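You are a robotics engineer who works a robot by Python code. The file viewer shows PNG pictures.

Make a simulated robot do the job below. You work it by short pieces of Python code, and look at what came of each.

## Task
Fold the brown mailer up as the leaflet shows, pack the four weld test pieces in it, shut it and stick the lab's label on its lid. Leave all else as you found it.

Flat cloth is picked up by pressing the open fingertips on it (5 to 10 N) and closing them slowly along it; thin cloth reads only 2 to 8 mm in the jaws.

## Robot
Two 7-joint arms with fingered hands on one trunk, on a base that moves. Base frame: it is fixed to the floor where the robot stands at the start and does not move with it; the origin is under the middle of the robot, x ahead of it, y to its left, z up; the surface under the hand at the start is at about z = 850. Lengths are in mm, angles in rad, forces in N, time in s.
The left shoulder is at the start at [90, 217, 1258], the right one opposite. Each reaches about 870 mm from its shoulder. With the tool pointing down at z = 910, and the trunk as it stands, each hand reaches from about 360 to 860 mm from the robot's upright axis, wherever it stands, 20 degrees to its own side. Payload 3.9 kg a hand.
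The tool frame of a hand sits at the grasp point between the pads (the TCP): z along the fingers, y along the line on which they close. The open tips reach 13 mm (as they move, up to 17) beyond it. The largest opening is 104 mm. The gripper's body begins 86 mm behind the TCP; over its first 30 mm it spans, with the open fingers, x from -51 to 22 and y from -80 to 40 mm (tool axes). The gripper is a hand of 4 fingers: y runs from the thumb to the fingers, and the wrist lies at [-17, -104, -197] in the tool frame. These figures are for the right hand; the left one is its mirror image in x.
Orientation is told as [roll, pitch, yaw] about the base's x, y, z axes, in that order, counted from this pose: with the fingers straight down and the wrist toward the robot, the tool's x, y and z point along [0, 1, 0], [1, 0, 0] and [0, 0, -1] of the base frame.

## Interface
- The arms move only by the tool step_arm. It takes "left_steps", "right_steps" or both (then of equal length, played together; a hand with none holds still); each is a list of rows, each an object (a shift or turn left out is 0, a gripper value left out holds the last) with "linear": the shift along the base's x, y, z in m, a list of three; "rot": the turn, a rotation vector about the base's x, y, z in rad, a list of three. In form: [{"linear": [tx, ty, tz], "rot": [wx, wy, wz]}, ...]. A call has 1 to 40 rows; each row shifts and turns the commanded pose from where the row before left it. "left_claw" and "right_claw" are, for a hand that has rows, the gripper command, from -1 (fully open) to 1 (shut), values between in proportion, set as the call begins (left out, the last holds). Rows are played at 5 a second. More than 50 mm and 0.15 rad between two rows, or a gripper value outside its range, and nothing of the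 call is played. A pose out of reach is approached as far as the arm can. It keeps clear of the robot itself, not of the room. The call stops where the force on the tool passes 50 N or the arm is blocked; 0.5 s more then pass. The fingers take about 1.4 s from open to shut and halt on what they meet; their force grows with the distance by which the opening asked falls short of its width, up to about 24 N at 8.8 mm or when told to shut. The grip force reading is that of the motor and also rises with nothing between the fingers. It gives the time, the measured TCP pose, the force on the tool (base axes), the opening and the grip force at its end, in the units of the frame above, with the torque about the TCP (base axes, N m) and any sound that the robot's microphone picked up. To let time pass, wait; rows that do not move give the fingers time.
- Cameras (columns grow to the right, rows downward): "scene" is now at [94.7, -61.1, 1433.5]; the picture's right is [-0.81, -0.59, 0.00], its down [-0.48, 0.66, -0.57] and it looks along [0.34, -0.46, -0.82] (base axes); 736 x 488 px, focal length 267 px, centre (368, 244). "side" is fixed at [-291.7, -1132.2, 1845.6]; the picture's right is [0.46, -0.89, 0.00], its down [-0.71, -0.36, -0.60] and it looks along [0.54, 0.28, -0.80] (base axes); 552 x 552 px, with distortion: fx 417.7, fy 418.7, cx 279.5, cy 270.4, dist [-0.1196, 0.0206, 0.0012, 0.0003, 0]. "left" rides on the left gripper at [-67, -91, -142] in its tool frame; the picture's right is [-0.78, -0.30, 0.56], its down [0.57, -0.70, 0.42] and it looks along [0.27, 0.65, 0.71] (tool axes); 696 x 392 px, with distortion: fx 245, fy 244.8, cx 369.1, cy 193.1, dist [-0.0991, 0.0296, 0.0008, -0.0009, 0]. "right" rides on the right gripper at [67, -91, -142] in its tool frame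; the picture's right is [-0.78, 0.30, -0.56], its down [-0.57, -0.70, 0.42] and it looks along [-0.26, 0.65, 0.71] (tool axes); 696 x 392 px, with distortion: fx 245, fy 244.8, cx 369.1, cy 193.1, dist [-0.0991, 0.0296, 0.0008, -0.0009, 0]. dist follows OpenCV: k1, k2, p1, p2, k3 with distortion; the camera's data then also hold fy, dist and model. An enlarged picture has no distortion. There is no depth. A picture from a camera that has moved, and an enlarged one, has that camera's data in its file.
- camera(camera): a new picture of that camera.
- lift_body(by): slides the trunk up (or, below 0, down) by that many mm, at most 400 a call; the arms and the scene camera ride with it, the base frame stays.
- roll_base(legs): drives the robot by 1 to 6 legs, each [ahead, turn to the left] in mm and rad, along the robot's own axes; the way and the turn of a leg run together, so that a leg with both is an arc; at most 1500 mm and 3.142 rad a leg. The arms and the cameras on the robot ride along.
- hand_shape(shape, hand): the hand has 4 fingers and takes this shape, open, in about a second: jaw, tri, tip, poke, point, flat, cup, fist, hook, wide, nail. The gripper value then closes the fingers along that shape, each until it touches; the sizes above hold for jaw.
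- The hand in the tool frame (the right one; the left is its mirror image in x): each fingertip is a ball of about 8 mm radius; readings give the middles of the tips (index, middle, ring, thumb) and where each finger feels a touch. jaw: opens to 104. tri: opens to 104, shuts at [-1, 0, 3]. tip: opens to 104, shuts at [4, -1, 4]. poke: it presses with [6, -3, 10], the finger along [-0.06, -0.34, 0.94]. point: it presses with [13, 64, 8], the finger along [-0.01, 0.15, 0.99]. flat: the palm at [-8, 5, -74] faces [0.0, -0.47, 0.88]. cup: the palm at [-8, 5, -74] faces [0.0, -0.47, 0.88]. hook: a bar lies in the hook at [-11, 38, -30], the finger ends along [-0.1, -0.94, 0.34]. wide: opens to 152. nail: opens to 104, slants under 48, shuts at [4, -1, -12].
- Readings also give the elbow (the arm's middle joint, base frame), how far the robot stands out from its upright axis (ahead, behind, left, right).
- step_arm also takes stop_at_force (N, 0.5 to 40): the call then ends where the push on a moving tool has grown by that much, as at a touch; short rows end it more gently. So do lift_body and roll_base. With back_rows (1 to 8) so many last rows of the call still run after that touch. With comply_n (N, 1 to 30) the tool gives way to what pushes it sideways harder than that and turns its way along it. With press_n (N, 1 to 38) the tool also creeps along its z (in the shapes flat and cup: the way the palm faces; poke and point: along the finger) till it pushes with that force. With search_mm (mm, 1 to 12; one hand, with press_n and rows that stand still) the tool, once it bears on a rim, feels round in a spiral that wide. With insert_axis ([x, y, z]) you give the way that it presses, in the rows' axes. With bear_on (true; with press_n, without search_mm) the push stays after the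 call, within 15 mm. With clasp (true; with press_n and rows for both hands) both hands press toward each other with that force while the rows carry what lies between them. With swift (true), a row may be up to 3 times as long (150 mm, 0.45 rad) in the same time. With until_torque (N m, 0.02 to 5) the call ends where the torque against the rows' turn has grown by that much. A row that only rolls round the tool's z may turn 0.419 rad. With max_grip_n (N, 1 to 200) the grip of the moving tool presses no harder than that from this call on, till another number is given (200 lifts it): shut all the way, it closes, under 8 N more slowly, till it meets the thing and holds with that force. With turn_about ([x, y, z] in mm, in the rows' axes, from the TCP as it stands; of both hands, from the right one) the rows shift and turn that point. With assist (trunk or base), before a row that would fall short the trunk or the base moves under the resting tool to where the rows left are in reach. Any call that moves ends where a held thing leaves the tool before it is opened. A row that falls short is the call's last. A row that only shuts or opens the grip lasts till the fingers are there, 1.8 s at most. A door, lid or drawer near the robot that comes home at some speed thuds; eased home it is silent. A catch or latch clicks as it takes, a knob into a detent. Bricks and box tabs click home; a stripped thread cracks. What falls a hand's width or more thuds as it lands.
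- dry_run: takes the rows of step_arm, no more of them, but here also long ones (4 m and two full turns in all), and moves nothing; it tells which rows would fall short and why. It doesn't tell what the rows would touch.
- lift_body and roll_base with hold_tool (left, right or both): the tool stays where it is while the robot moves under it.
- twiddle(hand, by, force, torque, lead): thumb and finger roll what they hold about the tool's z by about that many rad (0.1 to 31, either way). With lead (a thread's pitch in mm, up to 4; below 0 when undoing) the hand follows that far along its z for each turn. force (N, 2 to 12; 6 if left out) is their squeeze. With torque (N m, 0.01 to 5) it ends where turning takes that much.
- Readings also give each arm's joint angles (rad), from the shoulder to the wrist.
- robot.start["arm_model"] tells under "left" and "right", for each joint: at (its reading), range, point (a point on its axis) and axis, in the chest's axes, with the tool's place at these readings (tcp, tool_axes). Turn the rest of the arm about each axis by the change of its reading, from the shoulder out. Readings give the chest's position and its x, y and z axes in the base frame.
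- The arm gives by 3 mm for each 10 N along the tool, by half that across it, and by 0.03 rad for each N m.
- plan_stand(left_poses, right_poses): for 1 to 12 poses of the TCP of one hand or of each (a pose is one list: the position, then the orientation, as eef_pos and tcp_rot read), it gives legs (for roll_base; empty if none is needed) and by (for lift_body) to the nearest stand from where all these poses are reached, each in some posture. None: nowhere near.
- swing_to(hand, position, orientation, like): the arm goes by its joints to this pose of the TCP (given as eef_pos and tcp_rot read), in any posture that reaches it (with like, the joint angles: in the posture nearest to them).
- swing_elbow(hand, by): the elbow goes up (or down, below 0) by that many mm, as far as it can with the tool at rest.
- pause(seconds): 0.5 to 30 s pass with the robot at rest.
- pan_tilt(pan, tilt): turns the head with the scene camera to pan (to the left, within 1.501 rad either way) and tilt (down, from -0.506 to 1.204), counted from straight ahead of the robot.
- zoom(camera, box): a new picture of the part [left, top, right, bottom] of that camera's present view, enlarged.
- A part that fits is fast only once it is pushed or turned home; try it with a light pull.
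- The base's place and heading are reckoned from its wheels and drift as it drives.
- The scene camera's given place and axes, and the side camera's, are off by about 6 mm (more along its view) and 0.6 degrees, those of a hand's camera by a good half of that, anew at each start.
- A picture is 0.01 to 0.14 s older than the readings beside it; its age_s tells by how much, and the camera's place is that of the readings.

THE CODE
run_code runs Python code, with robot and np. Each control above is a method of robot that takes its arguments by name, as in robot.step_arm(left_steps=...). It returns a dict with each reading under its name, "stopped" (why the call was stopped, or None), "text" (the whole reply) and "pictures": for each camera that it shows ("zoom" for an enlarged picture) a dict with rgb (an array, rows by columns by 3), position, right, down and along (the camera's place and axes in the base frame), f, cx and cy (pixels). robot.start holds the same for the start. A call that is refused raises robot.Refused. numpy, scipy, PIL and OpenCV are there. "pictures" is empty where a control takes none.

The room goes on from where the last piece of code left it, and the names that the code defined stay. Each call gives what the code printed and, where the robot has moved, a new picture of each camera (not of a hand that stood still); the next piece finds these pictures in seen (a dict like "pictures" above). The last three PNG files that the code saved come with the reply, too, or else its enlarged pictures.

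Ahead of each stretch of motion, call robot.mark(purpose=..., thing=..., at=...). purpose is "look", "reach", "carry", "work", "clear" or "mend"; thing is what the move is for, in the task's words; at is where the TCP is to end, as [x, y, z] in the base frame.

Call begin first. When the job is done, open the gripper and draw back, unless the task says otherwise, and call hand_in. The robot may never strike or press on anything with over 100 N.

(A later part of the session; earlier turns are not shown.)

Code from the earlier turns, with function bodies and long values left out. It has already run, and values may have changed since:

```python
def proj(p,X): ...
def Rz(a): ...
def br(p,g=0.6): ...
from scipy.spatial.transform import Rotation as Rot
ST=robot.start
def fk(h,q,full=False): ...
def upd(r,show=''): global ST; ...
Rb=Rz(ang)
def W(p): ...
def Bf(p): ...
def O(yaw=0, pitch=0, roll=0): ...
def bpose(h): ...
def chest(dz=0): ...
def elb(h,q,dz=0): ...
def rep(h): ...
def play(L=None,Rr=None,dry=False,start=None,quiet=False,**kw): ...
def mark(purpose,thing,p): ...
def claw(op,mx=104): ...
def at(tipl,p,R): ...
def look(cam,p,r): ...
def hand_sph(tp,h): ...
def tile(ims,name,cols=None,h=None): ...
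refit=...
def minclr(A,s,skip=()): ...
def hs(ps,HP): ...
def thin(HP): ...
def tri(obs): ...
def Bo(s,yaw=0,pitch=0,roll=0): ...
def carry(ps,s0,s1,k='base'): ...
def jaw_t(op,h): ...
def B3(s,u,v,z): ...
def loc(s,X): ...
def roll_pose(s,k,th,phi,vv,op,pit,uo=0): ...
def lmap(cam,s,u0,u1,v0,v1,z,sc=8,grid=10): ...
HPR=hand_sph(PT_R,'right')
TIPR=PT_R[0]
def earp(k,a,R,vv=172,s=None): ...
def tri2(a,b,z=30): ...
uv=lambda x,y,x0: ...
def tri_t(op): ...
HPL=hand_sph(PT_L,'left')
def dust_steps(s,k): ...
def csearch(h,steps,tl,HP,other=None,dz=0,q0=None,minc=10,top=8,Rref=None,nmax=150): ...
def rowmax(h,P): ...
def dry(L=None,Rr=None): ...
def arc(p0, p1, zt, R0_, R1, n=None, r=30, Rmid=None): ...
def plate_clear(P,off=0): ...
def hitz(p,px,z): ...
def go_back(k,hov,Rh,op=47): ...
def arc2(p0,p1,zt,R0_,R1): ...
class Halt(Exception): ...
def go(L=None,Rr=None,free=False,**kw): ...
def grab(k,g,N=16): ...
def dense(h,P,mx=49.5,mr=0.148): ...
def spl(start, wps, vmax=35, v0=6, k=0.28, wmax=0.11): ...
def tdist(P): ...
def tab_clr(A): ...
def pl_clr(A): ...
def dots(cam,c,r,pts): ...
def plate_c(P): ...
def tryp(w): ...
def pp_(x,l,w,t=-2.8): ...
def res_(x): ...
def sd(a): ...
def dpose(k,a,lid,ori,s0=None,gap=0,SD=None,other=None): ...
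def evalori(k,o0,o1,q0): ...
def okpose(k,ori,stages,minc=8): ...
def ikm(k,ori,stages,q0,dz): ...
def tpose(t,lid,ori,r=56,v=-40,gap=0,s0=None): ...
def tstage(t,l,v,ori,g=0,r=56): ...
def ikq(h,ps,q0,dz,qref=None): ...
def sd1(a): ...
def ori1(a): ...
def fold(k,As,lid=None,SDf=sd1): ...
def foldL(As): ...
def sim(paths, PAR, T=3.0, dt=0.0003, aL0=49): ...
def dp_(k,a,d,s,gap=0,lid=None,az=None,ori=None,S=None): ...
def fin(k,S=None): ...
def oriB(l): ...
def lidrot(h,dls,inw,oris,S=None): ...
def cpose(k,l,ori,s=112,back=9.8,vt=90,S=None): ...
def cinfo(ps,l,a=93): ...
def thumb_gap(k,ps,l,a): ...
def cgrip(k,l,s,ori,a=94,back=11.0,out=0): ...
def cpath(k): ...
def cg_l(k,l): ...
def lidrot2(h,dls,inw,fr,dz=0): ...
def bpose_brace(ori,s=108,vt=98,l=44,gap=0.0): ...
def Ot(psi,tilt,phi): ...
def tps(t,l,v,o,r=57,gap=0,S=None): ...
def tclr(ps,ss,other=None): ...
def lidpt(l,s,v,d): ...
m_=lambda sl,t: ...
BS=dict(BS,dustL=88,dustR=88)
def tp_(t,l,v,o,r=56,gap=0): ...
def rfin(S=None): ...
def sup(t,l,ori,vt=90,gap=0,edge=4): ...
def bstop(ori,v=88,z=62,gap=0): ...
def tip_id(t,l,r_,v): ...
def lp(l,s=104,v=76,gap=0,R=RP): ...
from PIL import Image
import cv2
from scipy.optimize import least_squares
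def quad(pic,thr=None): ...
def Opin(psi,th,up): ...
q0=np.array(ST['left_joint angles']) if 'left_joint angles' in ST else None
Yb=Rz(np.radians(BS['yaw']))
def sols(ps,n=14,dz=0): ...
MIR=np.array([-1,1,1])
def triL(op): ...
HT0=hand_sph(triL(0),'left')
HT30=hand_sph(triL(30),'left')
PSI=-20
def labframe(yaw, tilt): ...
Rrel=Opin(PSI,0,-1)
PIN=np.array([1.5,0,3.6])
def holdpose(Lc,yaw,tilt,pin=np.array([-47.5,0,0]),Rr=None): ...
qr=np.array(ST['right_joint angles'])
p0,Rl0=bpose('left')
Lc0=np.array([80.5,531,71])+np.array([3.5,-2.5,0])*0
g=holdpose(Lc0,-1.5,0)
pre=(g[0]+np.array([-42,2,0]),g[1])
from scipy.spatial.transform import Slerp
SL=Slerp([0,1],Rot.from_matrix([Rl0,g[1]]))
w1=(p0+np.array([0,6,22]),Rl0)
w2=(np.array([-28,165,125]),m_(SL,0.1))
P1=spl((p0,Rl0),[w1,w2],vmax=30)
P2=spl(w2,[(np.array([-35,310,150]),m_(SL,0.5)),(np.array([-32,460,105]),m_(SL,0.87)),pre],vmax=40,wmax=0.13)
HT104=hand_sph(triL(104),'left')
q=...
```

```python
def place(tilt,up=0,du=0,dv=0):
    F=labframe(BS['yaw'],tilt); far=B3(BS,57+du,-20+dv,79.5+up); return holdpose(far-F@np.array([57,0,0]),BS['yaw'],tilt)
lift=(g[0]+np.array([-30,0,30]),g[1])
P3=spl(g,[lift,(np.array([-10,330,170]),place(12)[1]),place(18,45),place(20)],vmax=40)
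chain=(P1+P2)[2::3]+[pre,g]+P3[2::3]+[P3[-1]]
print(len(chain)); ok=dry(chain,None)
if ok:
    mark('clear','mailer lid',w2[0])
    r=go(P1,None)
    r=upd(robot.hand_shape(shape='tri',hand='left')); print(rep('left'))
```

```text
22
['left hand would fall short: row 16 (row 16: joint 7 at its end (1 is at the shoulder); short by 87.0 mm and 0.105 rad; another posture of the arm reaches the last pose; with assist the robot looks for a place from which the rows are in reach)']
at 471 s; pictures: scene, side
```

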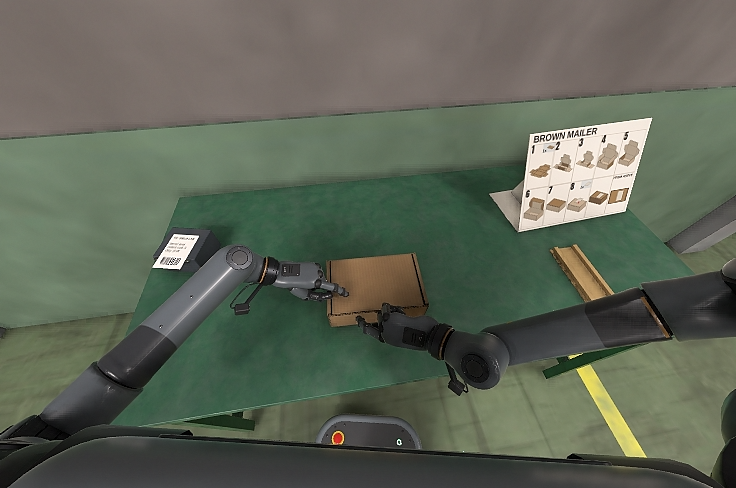

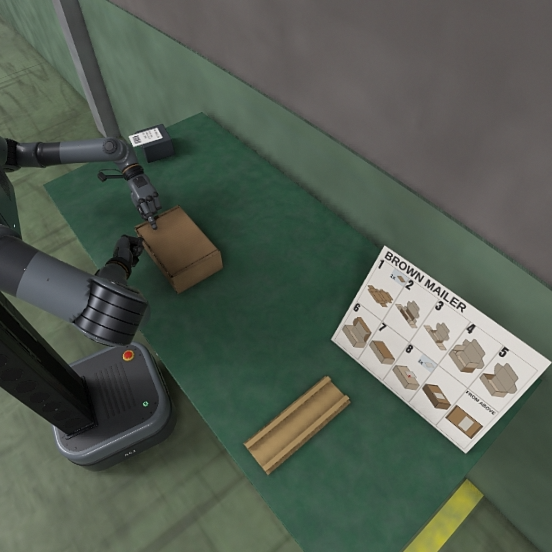

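```python
def fkB(h,q,dz=0):
    o=fk(h,np.array(q,float)); c,Rc=chest(dz)
    return Bf(c+Rc@o[0]), Rb.T@Rc@o[1]
print(np.round(fkB('left',q0)[0],1),np.round(bpose('left')[0],1))
def disp_clr(A):
    P,rr=A[0],A[1]
    def bx(lo,hi): return np.linalg.norm(np.maximum(np.maximum(lo-P,P-hi),0),axis=1)-rr
    d1=bx(np.array([55,470,0]),np.array([167,592,70])); d2=bx(np.array([45,480,67]),np.array([56,582,70])); d3=bx(np.array([23,493,70]),np.array([139,571,71]))
    return round(min(d1.min(),d2.min()),1),round(d3.min(),1)
qw,_=ikq('left',w2,q0,0)
hov=(np.array([-28,520,95]),g[1])
for like in ([0.1,1.5,-1.06,1.35,0.0,0.53,-1.95],[0.3,1.55,-1.25,1.35,-0.1,0.5,-1.9],[-0.1,1.3,-0.6,1.35,-0.4,0.6,-1.7],[-0.15,1.0,-0.2,1.3,-0.9,0.8,-1.6]):
    qh,m=ikq('left',hov,np.array(like),0)
    print('like',np.round(qh,2),m,np.round(elb('left',qh,0)[0]))
    tr=[fkB('left',qw+(qh-qw)*t) for t in np.linspace(0,1,11)]
    print('  ',[np.round(t[0]).astype(int).tolist() for t in tr])
    print('  ',[round(tab_clr(hs(t,HT104))[0]) for t in tr],[disp_clr(hs(t,HT104))[1] for t in tr][-5:])
    q=qh.copy(); o=[]
    for p in [pre,g]+P3[1::3]+[P3[-1]]:
        q,m=ikq('left',p,q,0); o.append((m,np.round(q[4:],1).tolist()))
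    print('  ',o)
```

```text
[-30.2  99.2  63.2] [-29.2  99.   61.8]
like [-0.57  1.37 -0.35  1.47  0.18  0.51 -2.29] 0.58 [-453.  466.  431.]
   [[-28, 165, 125], [3, 223, 89], [25, 288, 62], [39, 355, 48], [46, 417, 46], [47, 469, 54], [44, 506, 67], [37, 529, 82], [24, 536, 93], [3, 532, 97], [-28, 520, 95]]
   [102, 74, 43, 17, 4, 1, 7, 16, 24, 28, 24] [np.float64(21.7), np.float64(7.8), np.float64(22.7), np.float64(26.7), np.float64(47.4)]
   [(0.75, [0.1, 0.6, -2.3]), (0.83, [0.1, 0.6, -2.2]), (0.81, [0.1, 0.6, -2.2]), (0.66, [0.2, 0.5, -2.2]), (0.25, [0.1, 0.1, -2.0]), (0.17, [0.1, -0.4, -1.9]), (0.03, [-0.0, -1.2, -2.7]), (0.22, [-0.4, -1.3, -2.5]), (0.37, [-0.5, -1.4, -2.5]), (0.42, [-0.5, -1.3, -2.5]), (0.46, [-0.4, -1.3, -2.4])]
like [-0.57  1.37 -0.36  1.48  0.19  0.51 -2.3 ] 0.58 [-453.  466.  432.]
   [[-28, 165, 125], [3, 223, 89], [25, 288, 62], [39, 355, 48], [46, 416, 46], [47, 468, 53], [44, 506, 67], [37, 528, 81], [23, 536, 92], [3, 532, 97], [-28, 520, 95]]
   [102, 74, 42, 17, 3, 1, 6, 16, 24, 28, 24] [np.float64(21.8), np.float64(8.2), np.float64(22.9), np.float64(27.2), np.float64(47.4)]
   [(0.74, [0.1, 0.6, -2.3]), (0.82, [0.1, 0.6, -2.2]), (0.81, [0.1, 0.6, -2.2]), (0.66, [0.2, 0.5, -2.2]), (0.25, [0.1, 0.1, -2.0]), (0.17, [0.1, -0.4, -1.9]), (0.03, [-0.0, -1.2, -2.7]), (0.22, [-0.4, -1.3, -2.5]), (0.37, [-0.5, -1.4, -2.5]), (0.42, [-0.5, -1.3, -2.5]), (0.46, [-0.4, -1.3, -2.4])]
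like [-0.58  1.17 -0.14  1.37 -0.32  0.59 -1.97] 0.57 [-477.  447.  388.]
   [[-28, 165, 125], [14, 235, 91], [44, 313, 71], [62, 391, 66], [69, 458, 75], [70, 510, 93], [65, 542, 112], [56, 555, 126], [39, 551, 129], [13, 538, 118], [-28, 520, 95]]
   [102, 77, 49, 33, 31, 39, 52, 60, 59, 48, 24] [np.float64(-8.7), np.float64(-9.2), np.float64(-8.0), np.float64(1.6), np.float64(47.4)]
   [(0.73, [-0.3, 0.6, -2.0]), (0.89, [-0.4, 0.6, -1.9]), (0.81, [-0.3, 0.6, -1.9]), (0.63, [-0.3, 0.6, -1.9]), (0.29, [-0.3, 0.2, -1.6]), (0.23, [-0.2, -0.3, -1.5]), (0.03, [-0.0, -1.2, -2.7]), (0.22, [-0.4, -1.3, -2.5]), (0.37, [-0.5, -1.4, -2.5]), (0.42, [-0.5, -1.3, -2.4]), (0.46, [-0.4, -1.3, -2.4])]
like [-0.53  0.94  0.11  1.29 -0.82  0.74 -1.71] 0.62 [-488.  417.  338.]
   [[-28, 165, 125], [30, 245, 98], [70, 336, 90], [91, 423, 101], [99, 495, 125], [96, 543, 155], [88, 567, 179], [75, 569, 189], [54, 556, 178], [22, 537, 144], [-28, 520, 95]]
   [102, 85, 68, 67, 82, 104, 120, 120, 106, 72, 24] [np.float64(48.5), np.float64(49.2), np.float64(34.6), np.float64(4.2), np.float64(47.4)]
   [(0.76, [-0.8, 0.8, -1.8]), (0.9, [-0.8, 0.8, -1.7]), (0.82, [-0.8, 0.8, -1.7]), (0.67, [-0.8, 0.7, -1.6]), (0.36, [-0.9, 0.3, -1.2]), (0.1, [-0.7, -0.3, -0.7]), (-1, [-0.3, -0.7, -0.6]), (-1, [0.0, -0.6, -0.8]), (-1, [0.1, -0.5, -0.9]), (-1, [0.1, -0.5, -0.9]), (-1, [0.1, -0.5, -0.9])]
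at 471 s; pictures: none, as the robot has not moved
```

```python
import io,contextlib
def qdry(L,Rr=None):
    b=io.StringIO()
    with contextlib.redirect_stdout(b): ok=dry(L,Rr)
    return ok,b.getvalue()[:170]
Rg=g[1]; Rp=place(20)[1]
SL2=Slerp([0,1],Rot.from_matrix([Rl0,holdpose(Lc0,-1.5,15)[1]]))
for nm,mid in (('A',[((-15,200,150),0.45),((0,260,165),0.8),((0,340,160),1.0)]),
               ('B',[((10,190,150),0.45),((40,240,165),0.8),((40,330,160),1.0)]),
               ('C',[((-20,230,150),0.4),((-10,310,165),0.7),((-10,400,150),1.0)]),
               ('D',[((20,230,140),0.4),((50,310,145),0.7),((30,400,130),1.0)])):
    Pa=[w1,w2]+[(np.array(p,float),m_(SL2,t)) for p,t in mid]+[(np.array([-20,470,100]),holdpose(Lc0,-1.5,5)[1]),pre,g]
    for nb,back in (('1',[(np.array([-10,330,170]),place(12)[1])]),('2',[(np.array([30,400,130]),holdpose(Lc0,-1.5,10)[1]),(np.array([30,230,150]),place(15)[1])])):
        ch=Pa+[lift]+back+[place(18,45),place(20)]
        print(nm,nb,qdry(ch))
```

```text
A 1 (True, "['every row is in reach']\n")
A 2 (True, "['every row is in reach']\n")
B 1 (True, "['every row is in reach']\n")
B 2 (True, "['every row is in reach']\n")
C 1 (False, "['left hand would fall short: row 10 (row 10: joint 7 at its end (1 is at the shoulder); short by 156.0 mm and 0.209 rad; another posture of the arm reaches the last pose")
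C 2 (False, "['left hand would fall short: row 10 (row 10: joint 7 at its end (1 is at the shoulder); short by 31.0 mm and 0.035 rad; another posture of the arm reaches the last pose;")
D 1 (False, "['left hand would fall short: row 10 (row 10: joint 7 at its end (1 is at the shoulder); short by 151.0 mm and 0.209 rad; another posture of the arm reaches the last pose")
D 2 (True, "['every row is in reach']\n")
at 471 s; pictures: scene, side
```

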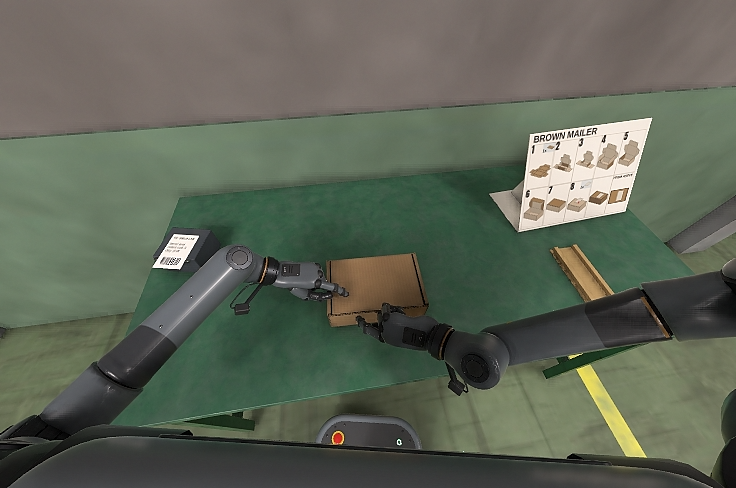

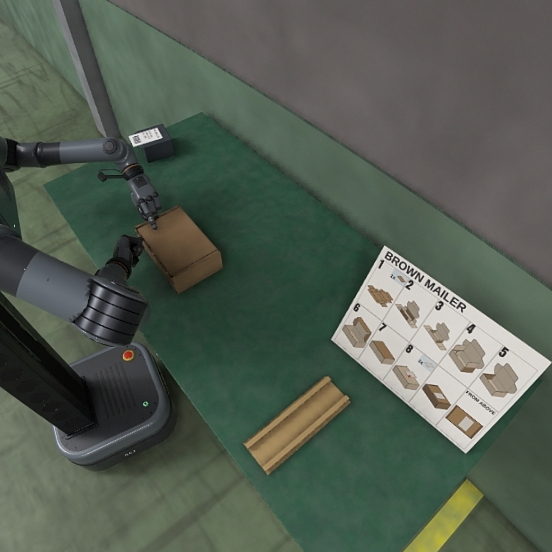

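```python
w2=(np.array([-22,160,128]),m_(SL2,0.12))
P1=spl((p0,Rl0),[w1,w2],vmax=30)
midA=[((-2,200,150),0.45),((18,255,162),0.8),((18,340,155),1.0)]
WP2=[(np.array(p,float),m_(SL2,t)) for p,t in midA]+[(np.array([-16,470,100]),holdpose(Lc0,-1.5,5)[1]),pre]
ok,t_=qdry([w1,w2]+WP2+[g,lift,(np.array([10,330,160]),place(12)[1]),place(18,45),place(20)]); print(ok,t_)
print(minclr(hs(w2,HT104),BS))
if ok:
    mark('clear','mailer lid',w2[0])
    r=go(P1,None)
    r=upd(robot.hand_shape(shape='tri',hand='left')); print(rep('left'))
    print(refit(['u','v','yaw','lid'],r=190))
```

```text
True ['every row is in reach']

(48.6, 'spL-idxtip')
left t=473 pos [-23.1 160.7 127.2] ypr [-92.6 -12.4   8.9] F [-0.9  0.3  0.6] T [ 0.02  0.04 -0.04] open 0.0 grip 0.0 q [-0.04  0.91 -0.18  2.09  1.62 -1.22 -1.22]
left t=474 pos [-23.  160.7 127.1] ypr [-92.5 -12.4   8.9] F [ 0.4 -0.4 -0.3] T [ 0.01  0.01 -0.01] open 95.8 grip 0.1 q [-0.04  0.91 -0.18  2.09  1.62 -1.22 -1.22]
None
{'u': 5.9, 'v': -28.8, 'yaw': 9.2, 'lid': 92.5} n 1533 med 0.5
None
at 474 s; pictures: scene, left, side, a.png
```

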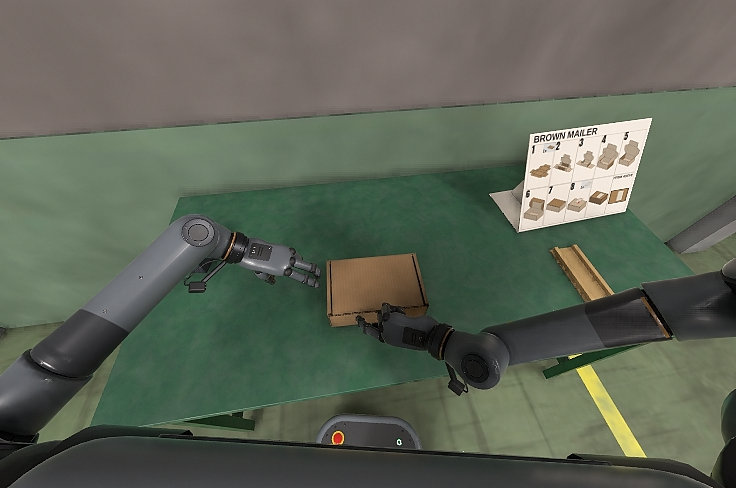

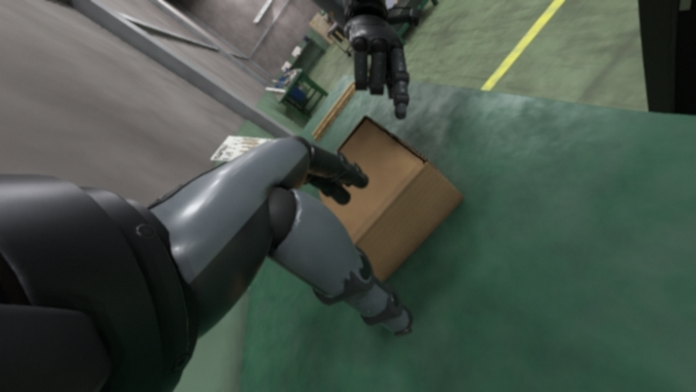

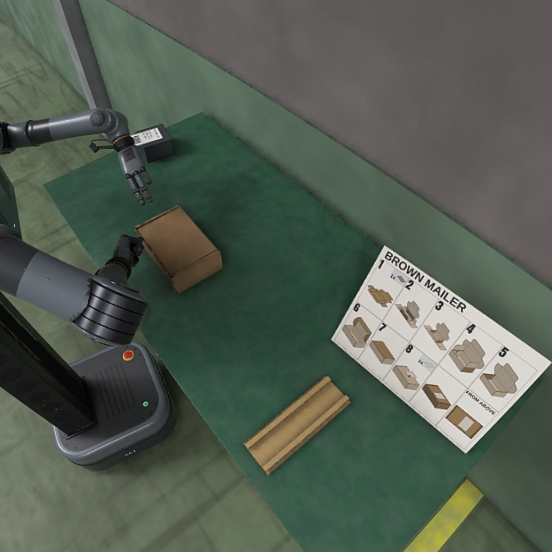

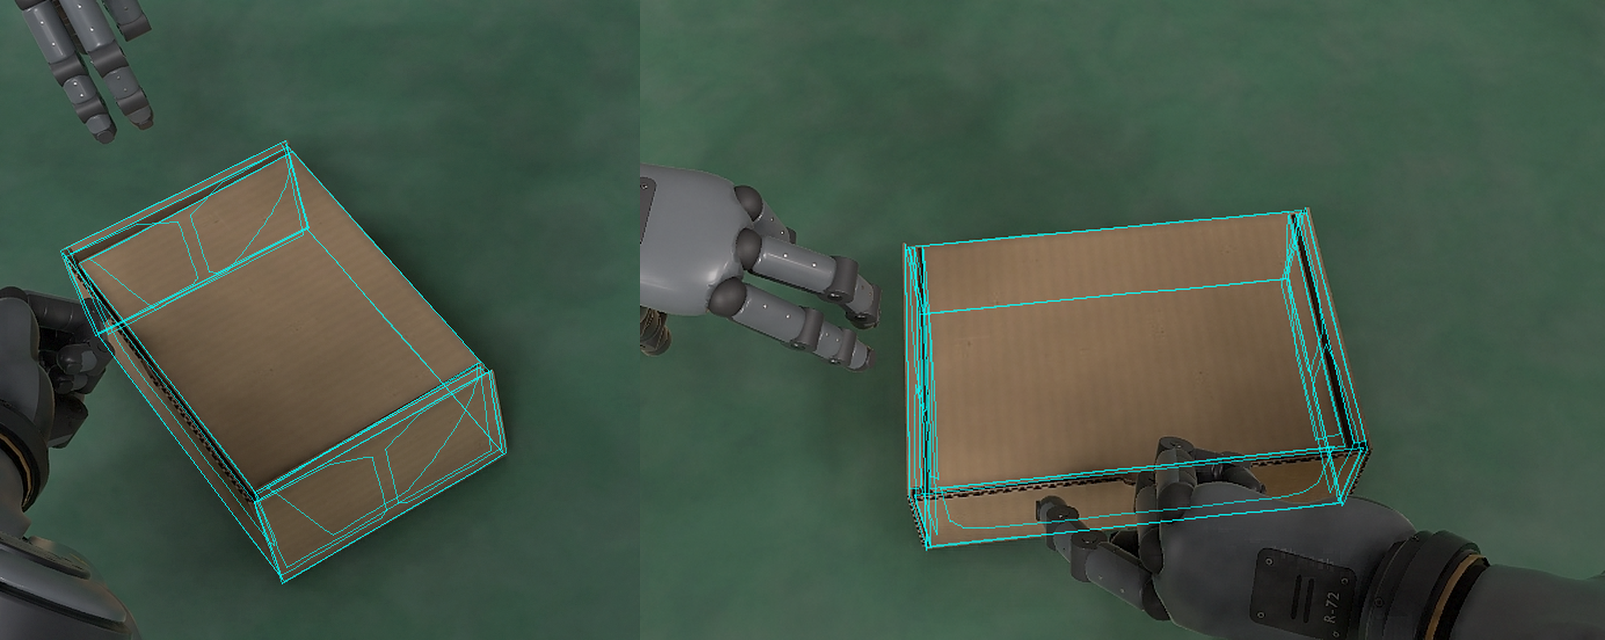

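```python
P2=spl(bpose('left'),WP2,vmax=40,wmax=0.13)
print(len(P2),rowmax(P2) if False else '')
print([round(tab_clr(hs(p,HT30))[0]) for p in P2]); print(min(minclr(hs(p,HT104),BS)[0] for p in P2[:12]),[disp_clr(hs(p,HT30))[1] for p in P2[-8:]])
ok,t_=qdry(P2+[g,lift,(np.array([10,330,160]),place(12)[1]),place(18,45),place(20)]); print(ok,t_)
if ok:
    mark('reach','label',g[0])
    r=go(P2,None,left_claw=claw(30),max_grip_n=200)
    print(ST['left_fingertips'])
```

```text
30 
[113, 114, 116, 118, 122, 124, 126, 127, 128, 128, 129, 130, 130, 131, 130, 128, 126, 123, 120, 116, 109, 94, 74, 57, 45, 36, 30, 25, 21, 18]
47.7 [np.float64(63.0), np.float64(38.2), np.float64(26.5), np.float64(25.5), np.float64(25.8), np.float64(26.4), np.float64(27.0), np.float64(27.6)]
True ['every row is in reach']

left t=481 pos [-11.4 537.2  71.6] ypr [146.9  89.7 -11.3] F [-0.4 -0.   0.1] T [ 0.01 -0.01  0.02] open 29.9 grip 0.1 q [-0.22  1.49 -0.84  1.4   0.58  0.58 -2.53]
[[-9.5, 23.3, 3.3], [11.2, 22.9, 3.8], [30.9, -7.7, -53.4], [-0.2, -24.1, 3.1]]
at 481 s; pictures: scene, left, side
```

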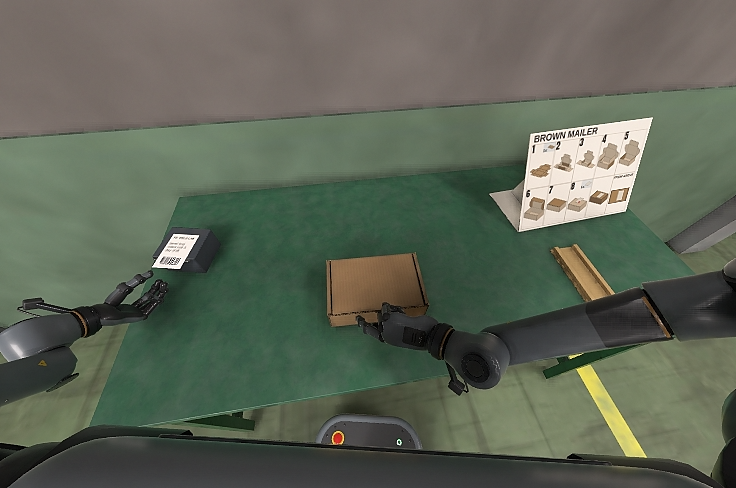

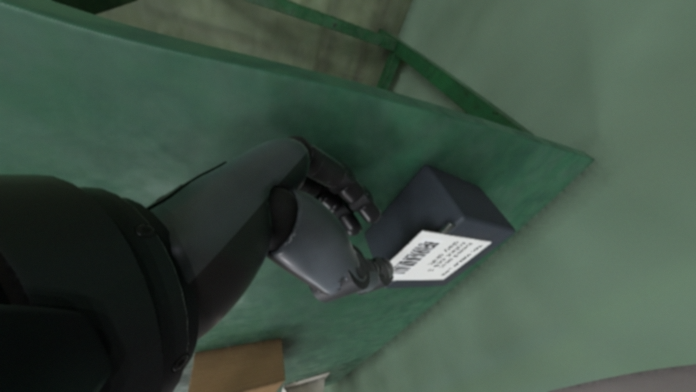

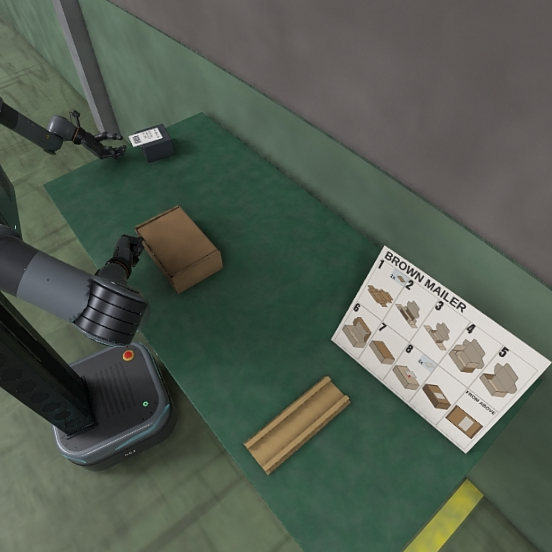

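```python
from PIL import ImageDraw
def tipsB(h='left'):
    p,R=bpose(h); return np.array([p+R@np.array(t) for t in ST[h+'_fingertips']])
def labc(Lc,yaw,tilt=0,roll=0):
    F=labframe(yaw,tilt)@Rot.from_euler('x',roll,degrees=True).as_matrix()
    return np.array([Lc+F@np.array([a,b,0]) for a,b in ((-57,38),(-57,-38),(57,-38),(57,38))])
def over(cam,c,r,poly=None,tips=None,S=900,gm=0.7):
    p=look(cam,np.array(c,float),r); im=br(p,gm); k=S/im.size[1]; im=im.resize((int(im.size[0]*k),S),Image.LANCZOS); d=ImageDraw.Draw(im)
    if poly is not None:
        q=[tuple((proj(p,W(x))+0.5)*k) for x in poly]; d.line(q+[q[0]],fill=(255,0,0),width=1)
    if tips is not None:
        for t in tips:
            x=(proj(p,W(t))+0.5)*k; rr=8*p['f']*k/np.linalg.norm(W(t)-np.array(p['position']))
            d.ellipse([x[0]-rr,x[1]-rr,x[0]+rr,x[1]+rr],outline=(0,255,255))
    return im,p,k
T=tipsB(); print(np.round(T,1))
C4=labc(Lc0,-1.5)
OV={c:over(c,(40,531,70),r,C4,T[[0,1,3]],S=650) for c,r in (('side',75),('scene',65),('left',60),('right',70))}
tile([v[0] for v in OV.values()],'a.png',2,650)
print({c:(v[0].size,v[2]) for c,v in OV.items()})
```

```text
[[ -4.9 544.8  48.3]
 [-12.1 525.4  48.7]
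 [-72.4 528.3  79.5]
 [ -8.3 536.1  95.7]]
{'side': ((650, 650), 1.1775362318840579), 'scene': ((980, 650), 1.3319672131147542), 'left': ((1160, 650), 1.6666666666666667), 'right': ((1160, 650), 1.6666666666666667)}
at 481 s; pictures: a.png
```

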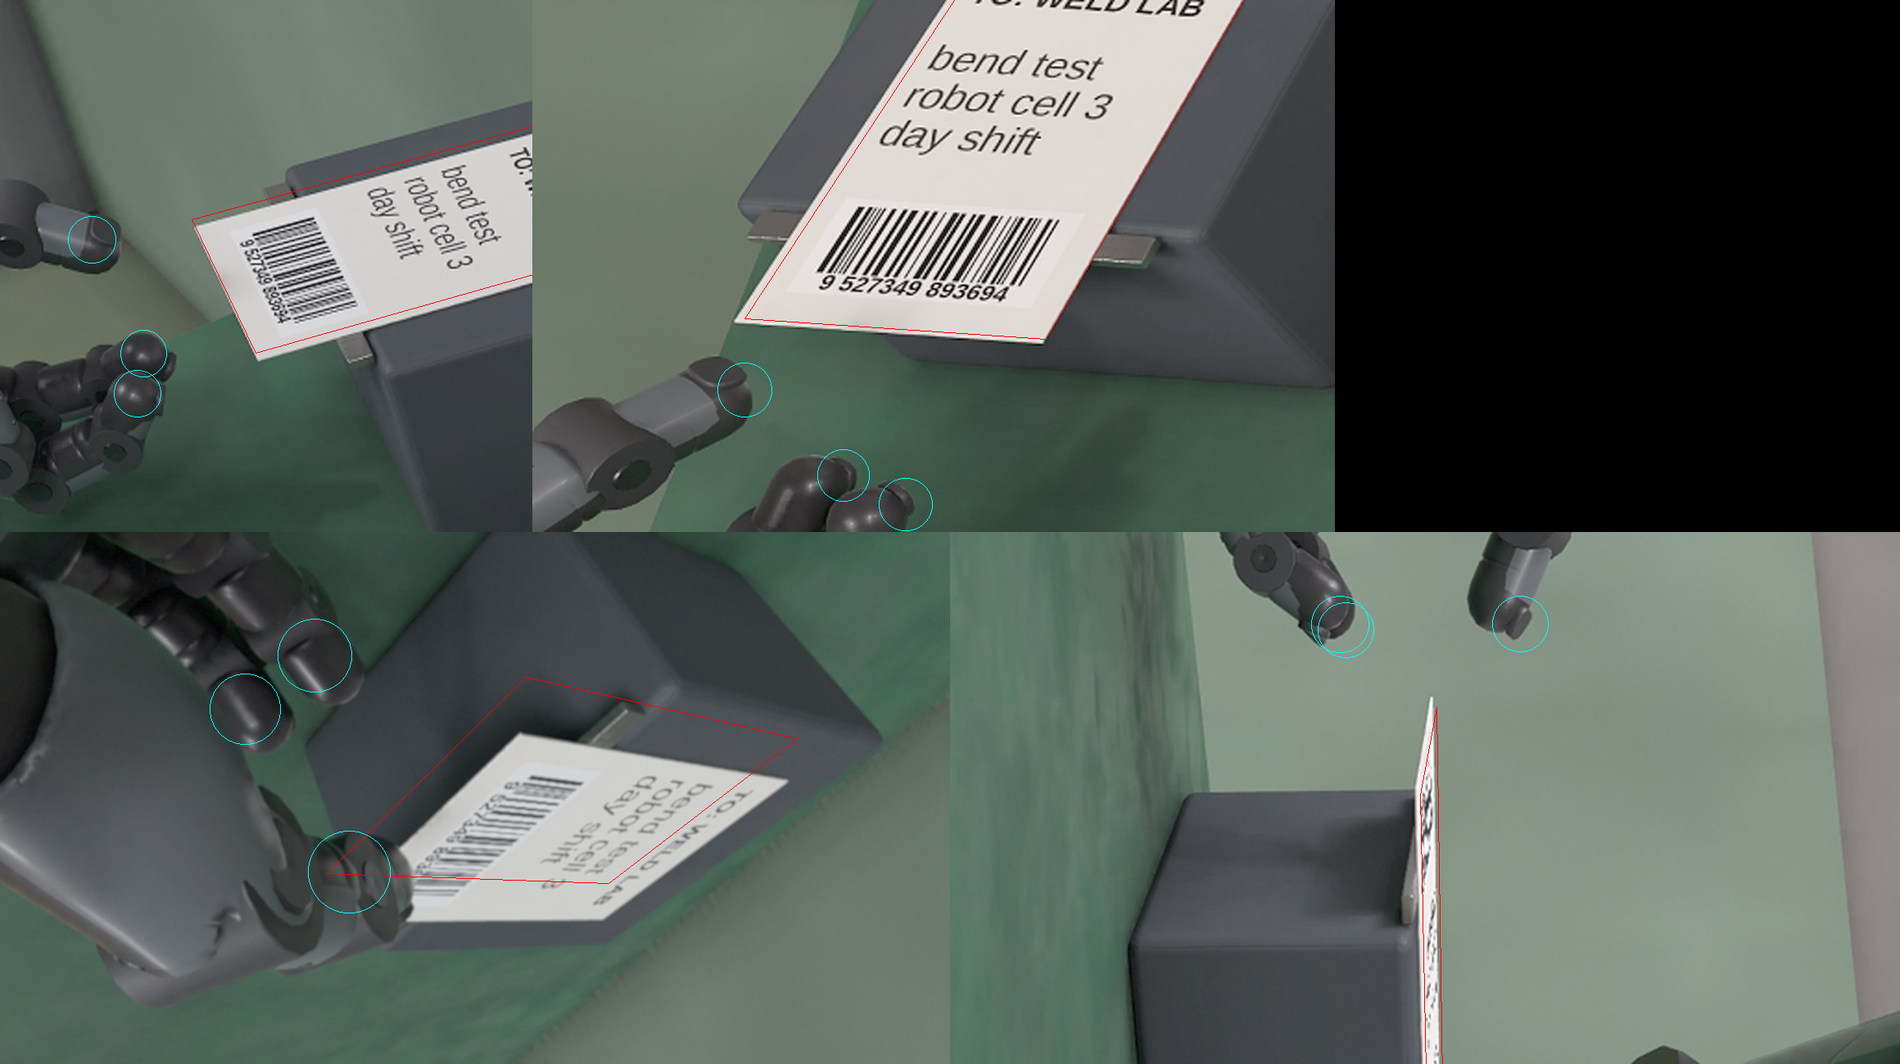

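```python
A_=[];b_=[]
for c,df in (('side',(0.5,1.7)),('scene',(5.2,-0.9)),('left',(-3.8,10.6)),('right',(4,1.8))):
    p=OV[c][1]; A_+= [Rb.T@np.array(p['right']),Rb.T@np.array(p['down'])]; b_+=list(df)
A_=np.array(A_); d_,res,_,_=np.linalg.lstsq(A_,np.array(b_),rcond=None); print(np.round(d_,1),np.round(A_@d_-b_,1))
Lr=Lc0+d_
g=holdpose(Lr,-1.5,0,pin=np.array([-47,0,0])); print(np.round(g[0],1), np.round([g[0]+g[1]@t for t in triL(0)],1))
```

```text
[-2.9 -6.6  6.3] [ 0.2  0.3  1.3 -0.3 -0.1 -2.2  1.5  0.1]
[ 27.9 528.3  77.3] [[ 34.1 533.3  69.3]
 [ 27.6 516.6  69.3]
 [-32.3 520.1  84.8]
 [ 30.7 527.2  86.3]]
at 481 s; pictures: none, as the robot has not moved
```

```python
P=spl(bpose('left'),[(g[0]+np.array([-22,2,-1]),g[1]),g],vmax=10,v0=4)
print(len(P))
r=go(P,None,stop_at_force=3)
T=tipsB(); print(np.round(T,1))
OV={c:over(c,(35,531,70),r,labc(Lr,-1.5),T[[0,1,3]],S=650) for c,r in (('side',60),('scene',50),('left',45),('right',55))}
tile([v[0] for v in OV.values()],'a.png',2,650)
```

```text
7
left t=483 pos [ 28.1 528.6  78.3] ypr [  25.6   89.7 -133.2] F [ 0.1 -0.5  0.6] T [-0.01 -0.02  0.  ] open 29.9 grip 0.0 q [-0.1   1.46 -0.87  1.37  0.53  0.52 -2.45]
[[ 34.7 536.4  55.1]
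 [ 27.7 516.9  55.4]
 [-32.9 519.1  85.7]
 [ 30.9 527.6 102.4]]
at 483 s; pictures: scene, left, side, a.png
```

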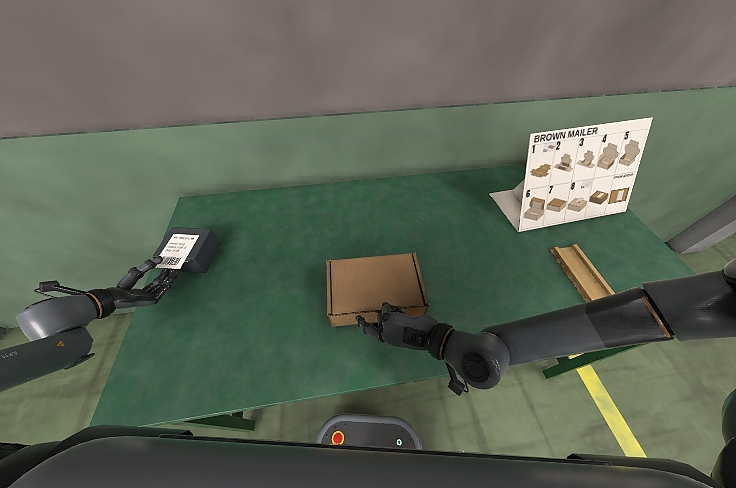

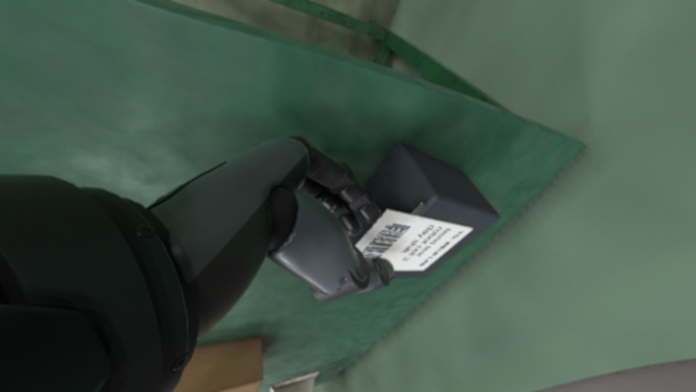

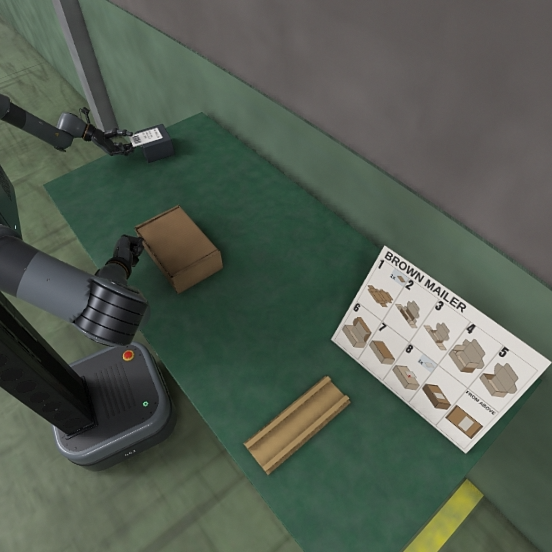

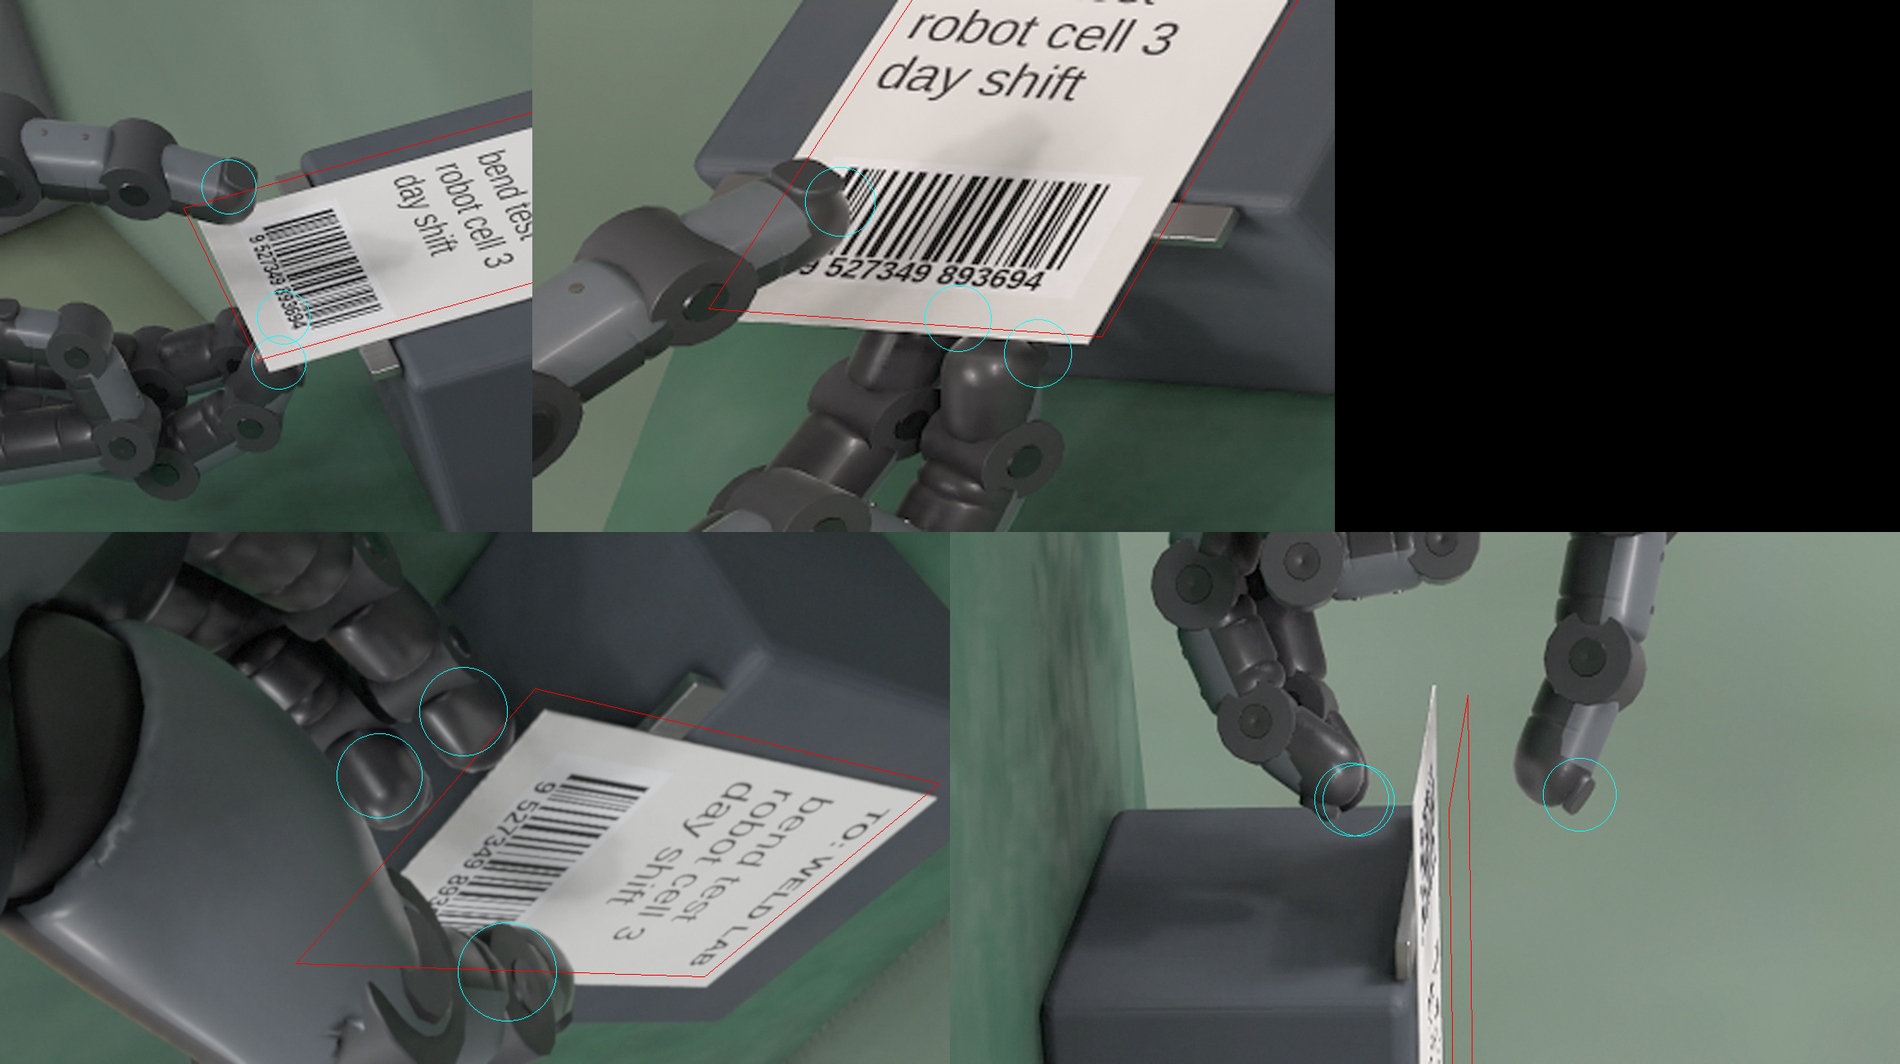

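```python
p,R=bpose('left')
r=go([(p+np.array([2,0,-1.6]),R),(p+np.array([3.8,0,-3.1]),R)],None,left_claw=claw(16),stop_at_force=3)
p,R=bpose('left')
r=play([(p,R)]*4,None,left_claw=1.0,max_grip_n=12)
print(r['stopped'],ST['left_fingertips'],ST.get('left_touch'))
T=tipsB()
OV={c:over(c,(60,531,70),r_,None,None,S=650) for c,r_ in (('side',80),('scene',70),('left',65),('right',70))}
tile([v[0] for v in OV.values()],'a.png',2,650)
```

```text
left t=484 pos [ 31.3 529.7  73.1] ypr [  25.6   89.7 -133.2] F [ 0.6  0.3 -0.1] T [ 0.01 -0.01  0.02] open 17.8 grip 0.0 q [-0.08  1.44 -0.89  1.35  0.51  0.53 -2.44]
  > left_touch: [[-6.9, -0.4, 2.6], [10.6, -1.6, 3.5], -, [0.1, -1.6, 3.5]]
left t=486 pos [ 31.2 529.8  73.3] ypr [  30.8   89.6 -127.9] F [-0.2 -0.5  0.6] T [-0.01  0.02 -0.01] open 0.0 grip 12.5 q [-0.08  1.44 -0.89  1.35  0.51  0.53 -2.44]
None [[-7.1, 5.4, 4.0], [11.2, 4.5, 3.8], [29.9, -7.2, -60.8], [-0.1, -6.9, 2.4]] [[-6.9, -0.4, 2.6], [10.6, -1.6, 3.5], None, [0.1, -1.6, 3.5]]
at 486 s; pictures: scene, left, side, a.png
```

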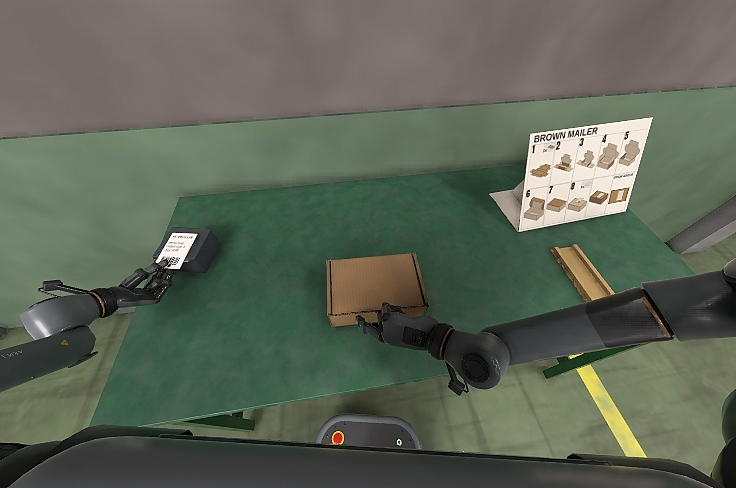

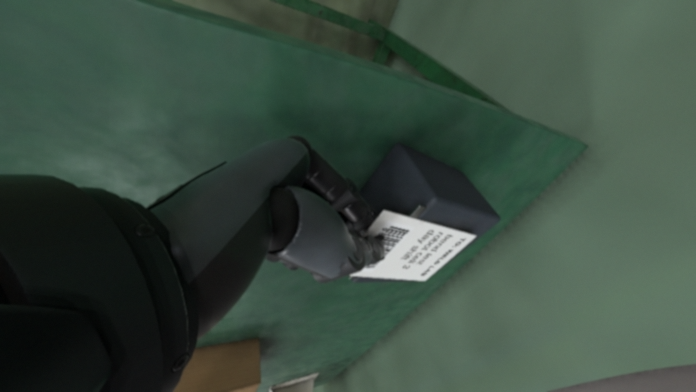

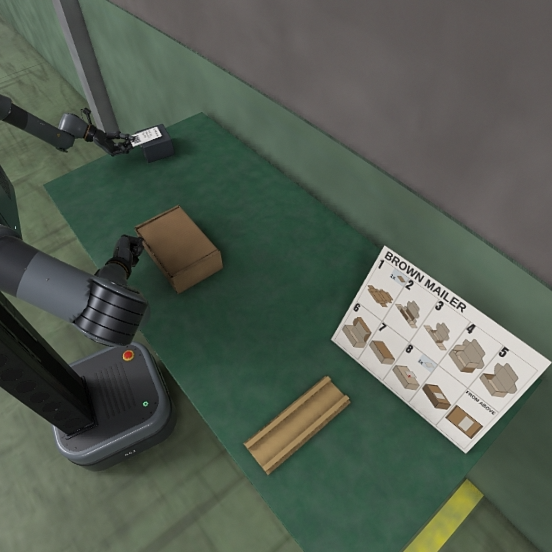

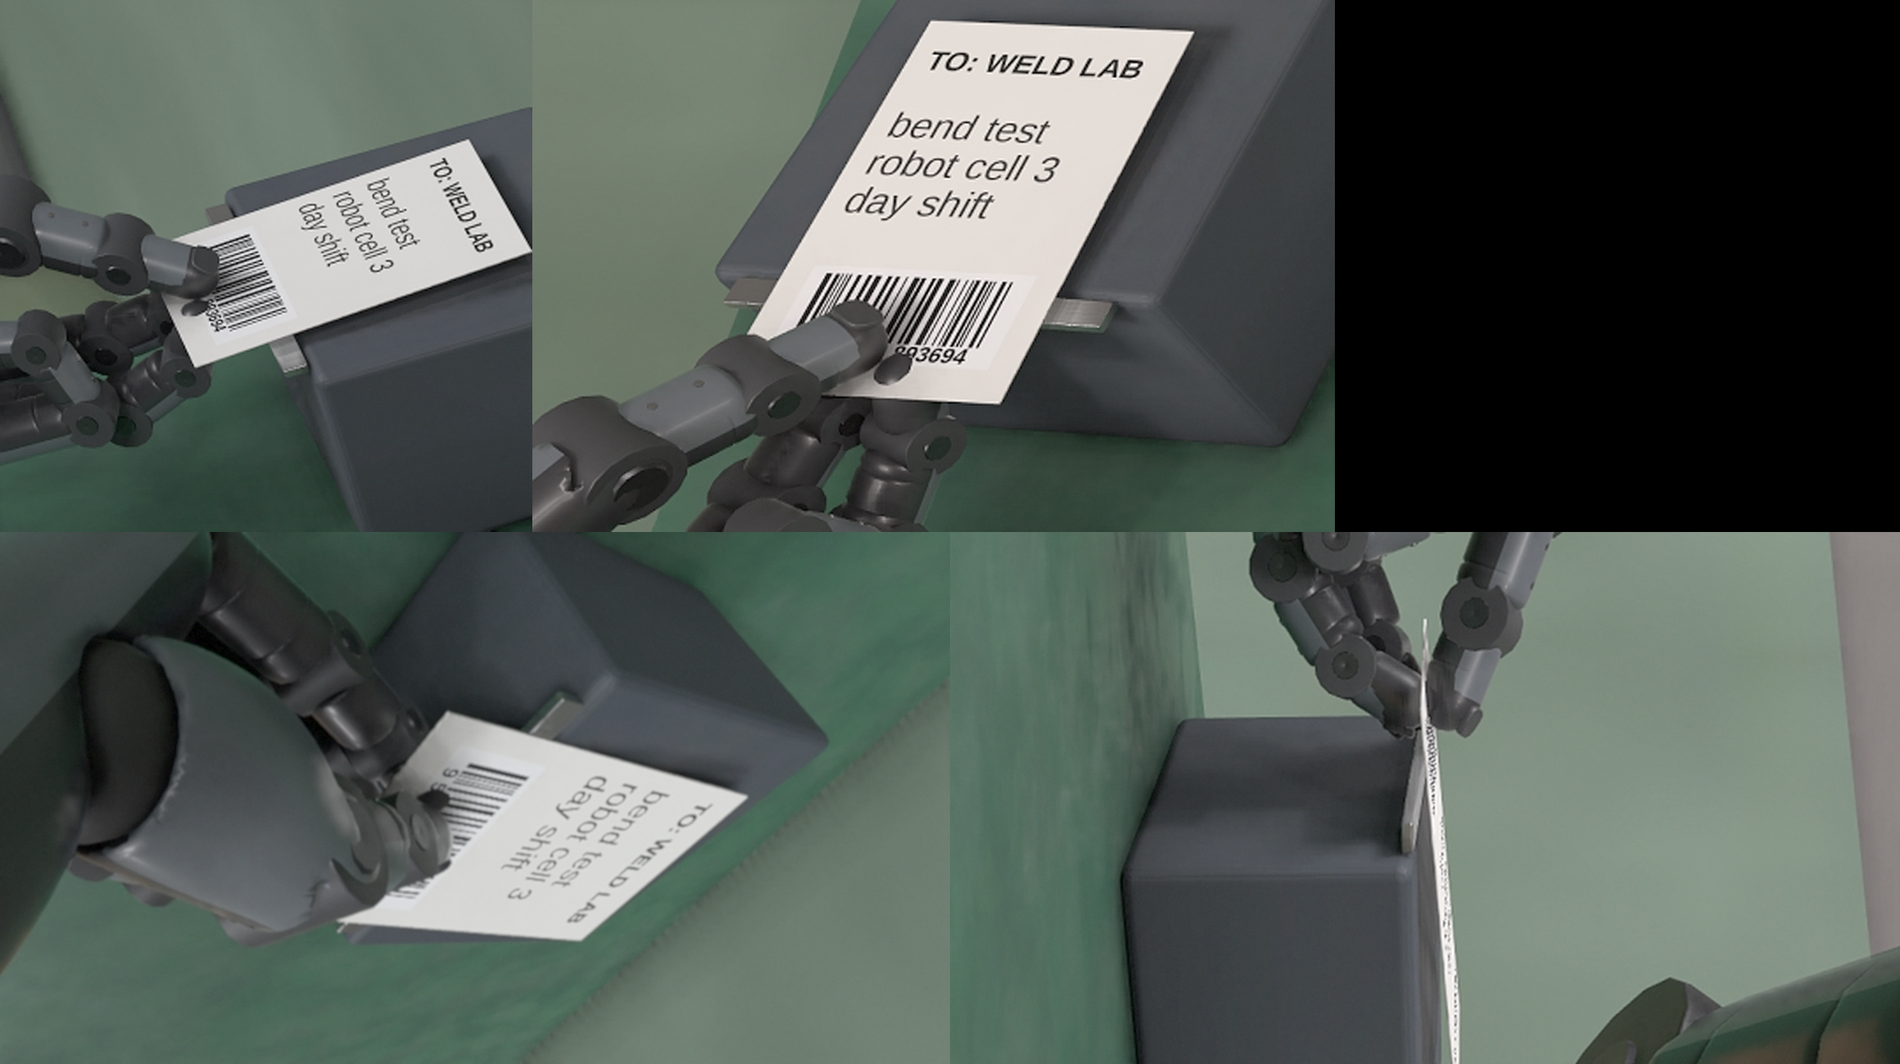

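```python
def labP(x): return labc(np.array(x[:3]),x[3],x[4],x[5])
def labfit(x0,cams=('side','scene'),r=85,show=True,fix=None,S=650):
    x0=np.array(x0,float); D=[]
    for c in cams:
        p=look(c,x0[:3],r); gg=p['rgb'].astype(float).min(axis=2)
        hi=np.percentile(gg,98); m=(gg>hi*0.74).astype(np.uint8)
        cs,_=cv2.findContours(m,cv2.RETR_EXTERNAL,cv2.CHAIN_APPROX_NONE)
        cc=max(cs,key=cv2.contourArea); hull=cv2.convexHull(cc)
        pts=np.array([q for q in cc[:,0].astype(float) if abs(cv2.pointPolygonTest(hull,tuple(q),True))<1.5])
        sc=p['f']/np.linalg.norm(W(x0[:3])-np.array(p['position'])); D.append((c,p,pts[::3],sc))
    fr=[i for i in range(6) if not(fix and i in fix)]
    def res(y):
        x=x0.copy(); x[fr]=y; Cn=labP(x); o=[]
        for c,p,pts,sc in D:
            q=np.array([proj(p,W(a)) for a in Cn]); dd=[]
            for i in range(4):
                a,b=q[i],q[(i+1)%4]; t=np.clip((pts-a)@(b-a)/((b-a)@(b-a)),0,1); dd.append(np.linalg.norm(pts-a-t[:,None]*(b-a),axis=1))
            o.append(np.min(dd,0)/sc)
        return np.concatenate(o)
    y=x0[fr]
    for fs in (6,2.5,1): y=least_squares(res,y,loss='soft_l1' if fs>1 else 'cauchy',f_scale=fs).x
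    x=x0.copy(); x[fr]=y
    print('label',np.round(x,1),'med',np.round(np.median(res(y)),2))
    if show: tile([over(c,x[:3],r,labP(x),None,S=S)[0] for c in cams],'a.png',len(cams) if len(cams)<3 else 2,S)
    return x
xL=labfit([80,533,73,-1.5,-3,0])
```

```text
label [ 83.1 536.9  68.8  -2.7  -4.9  -2.2] med 0.41
at 486 s; pictures: a.png
```

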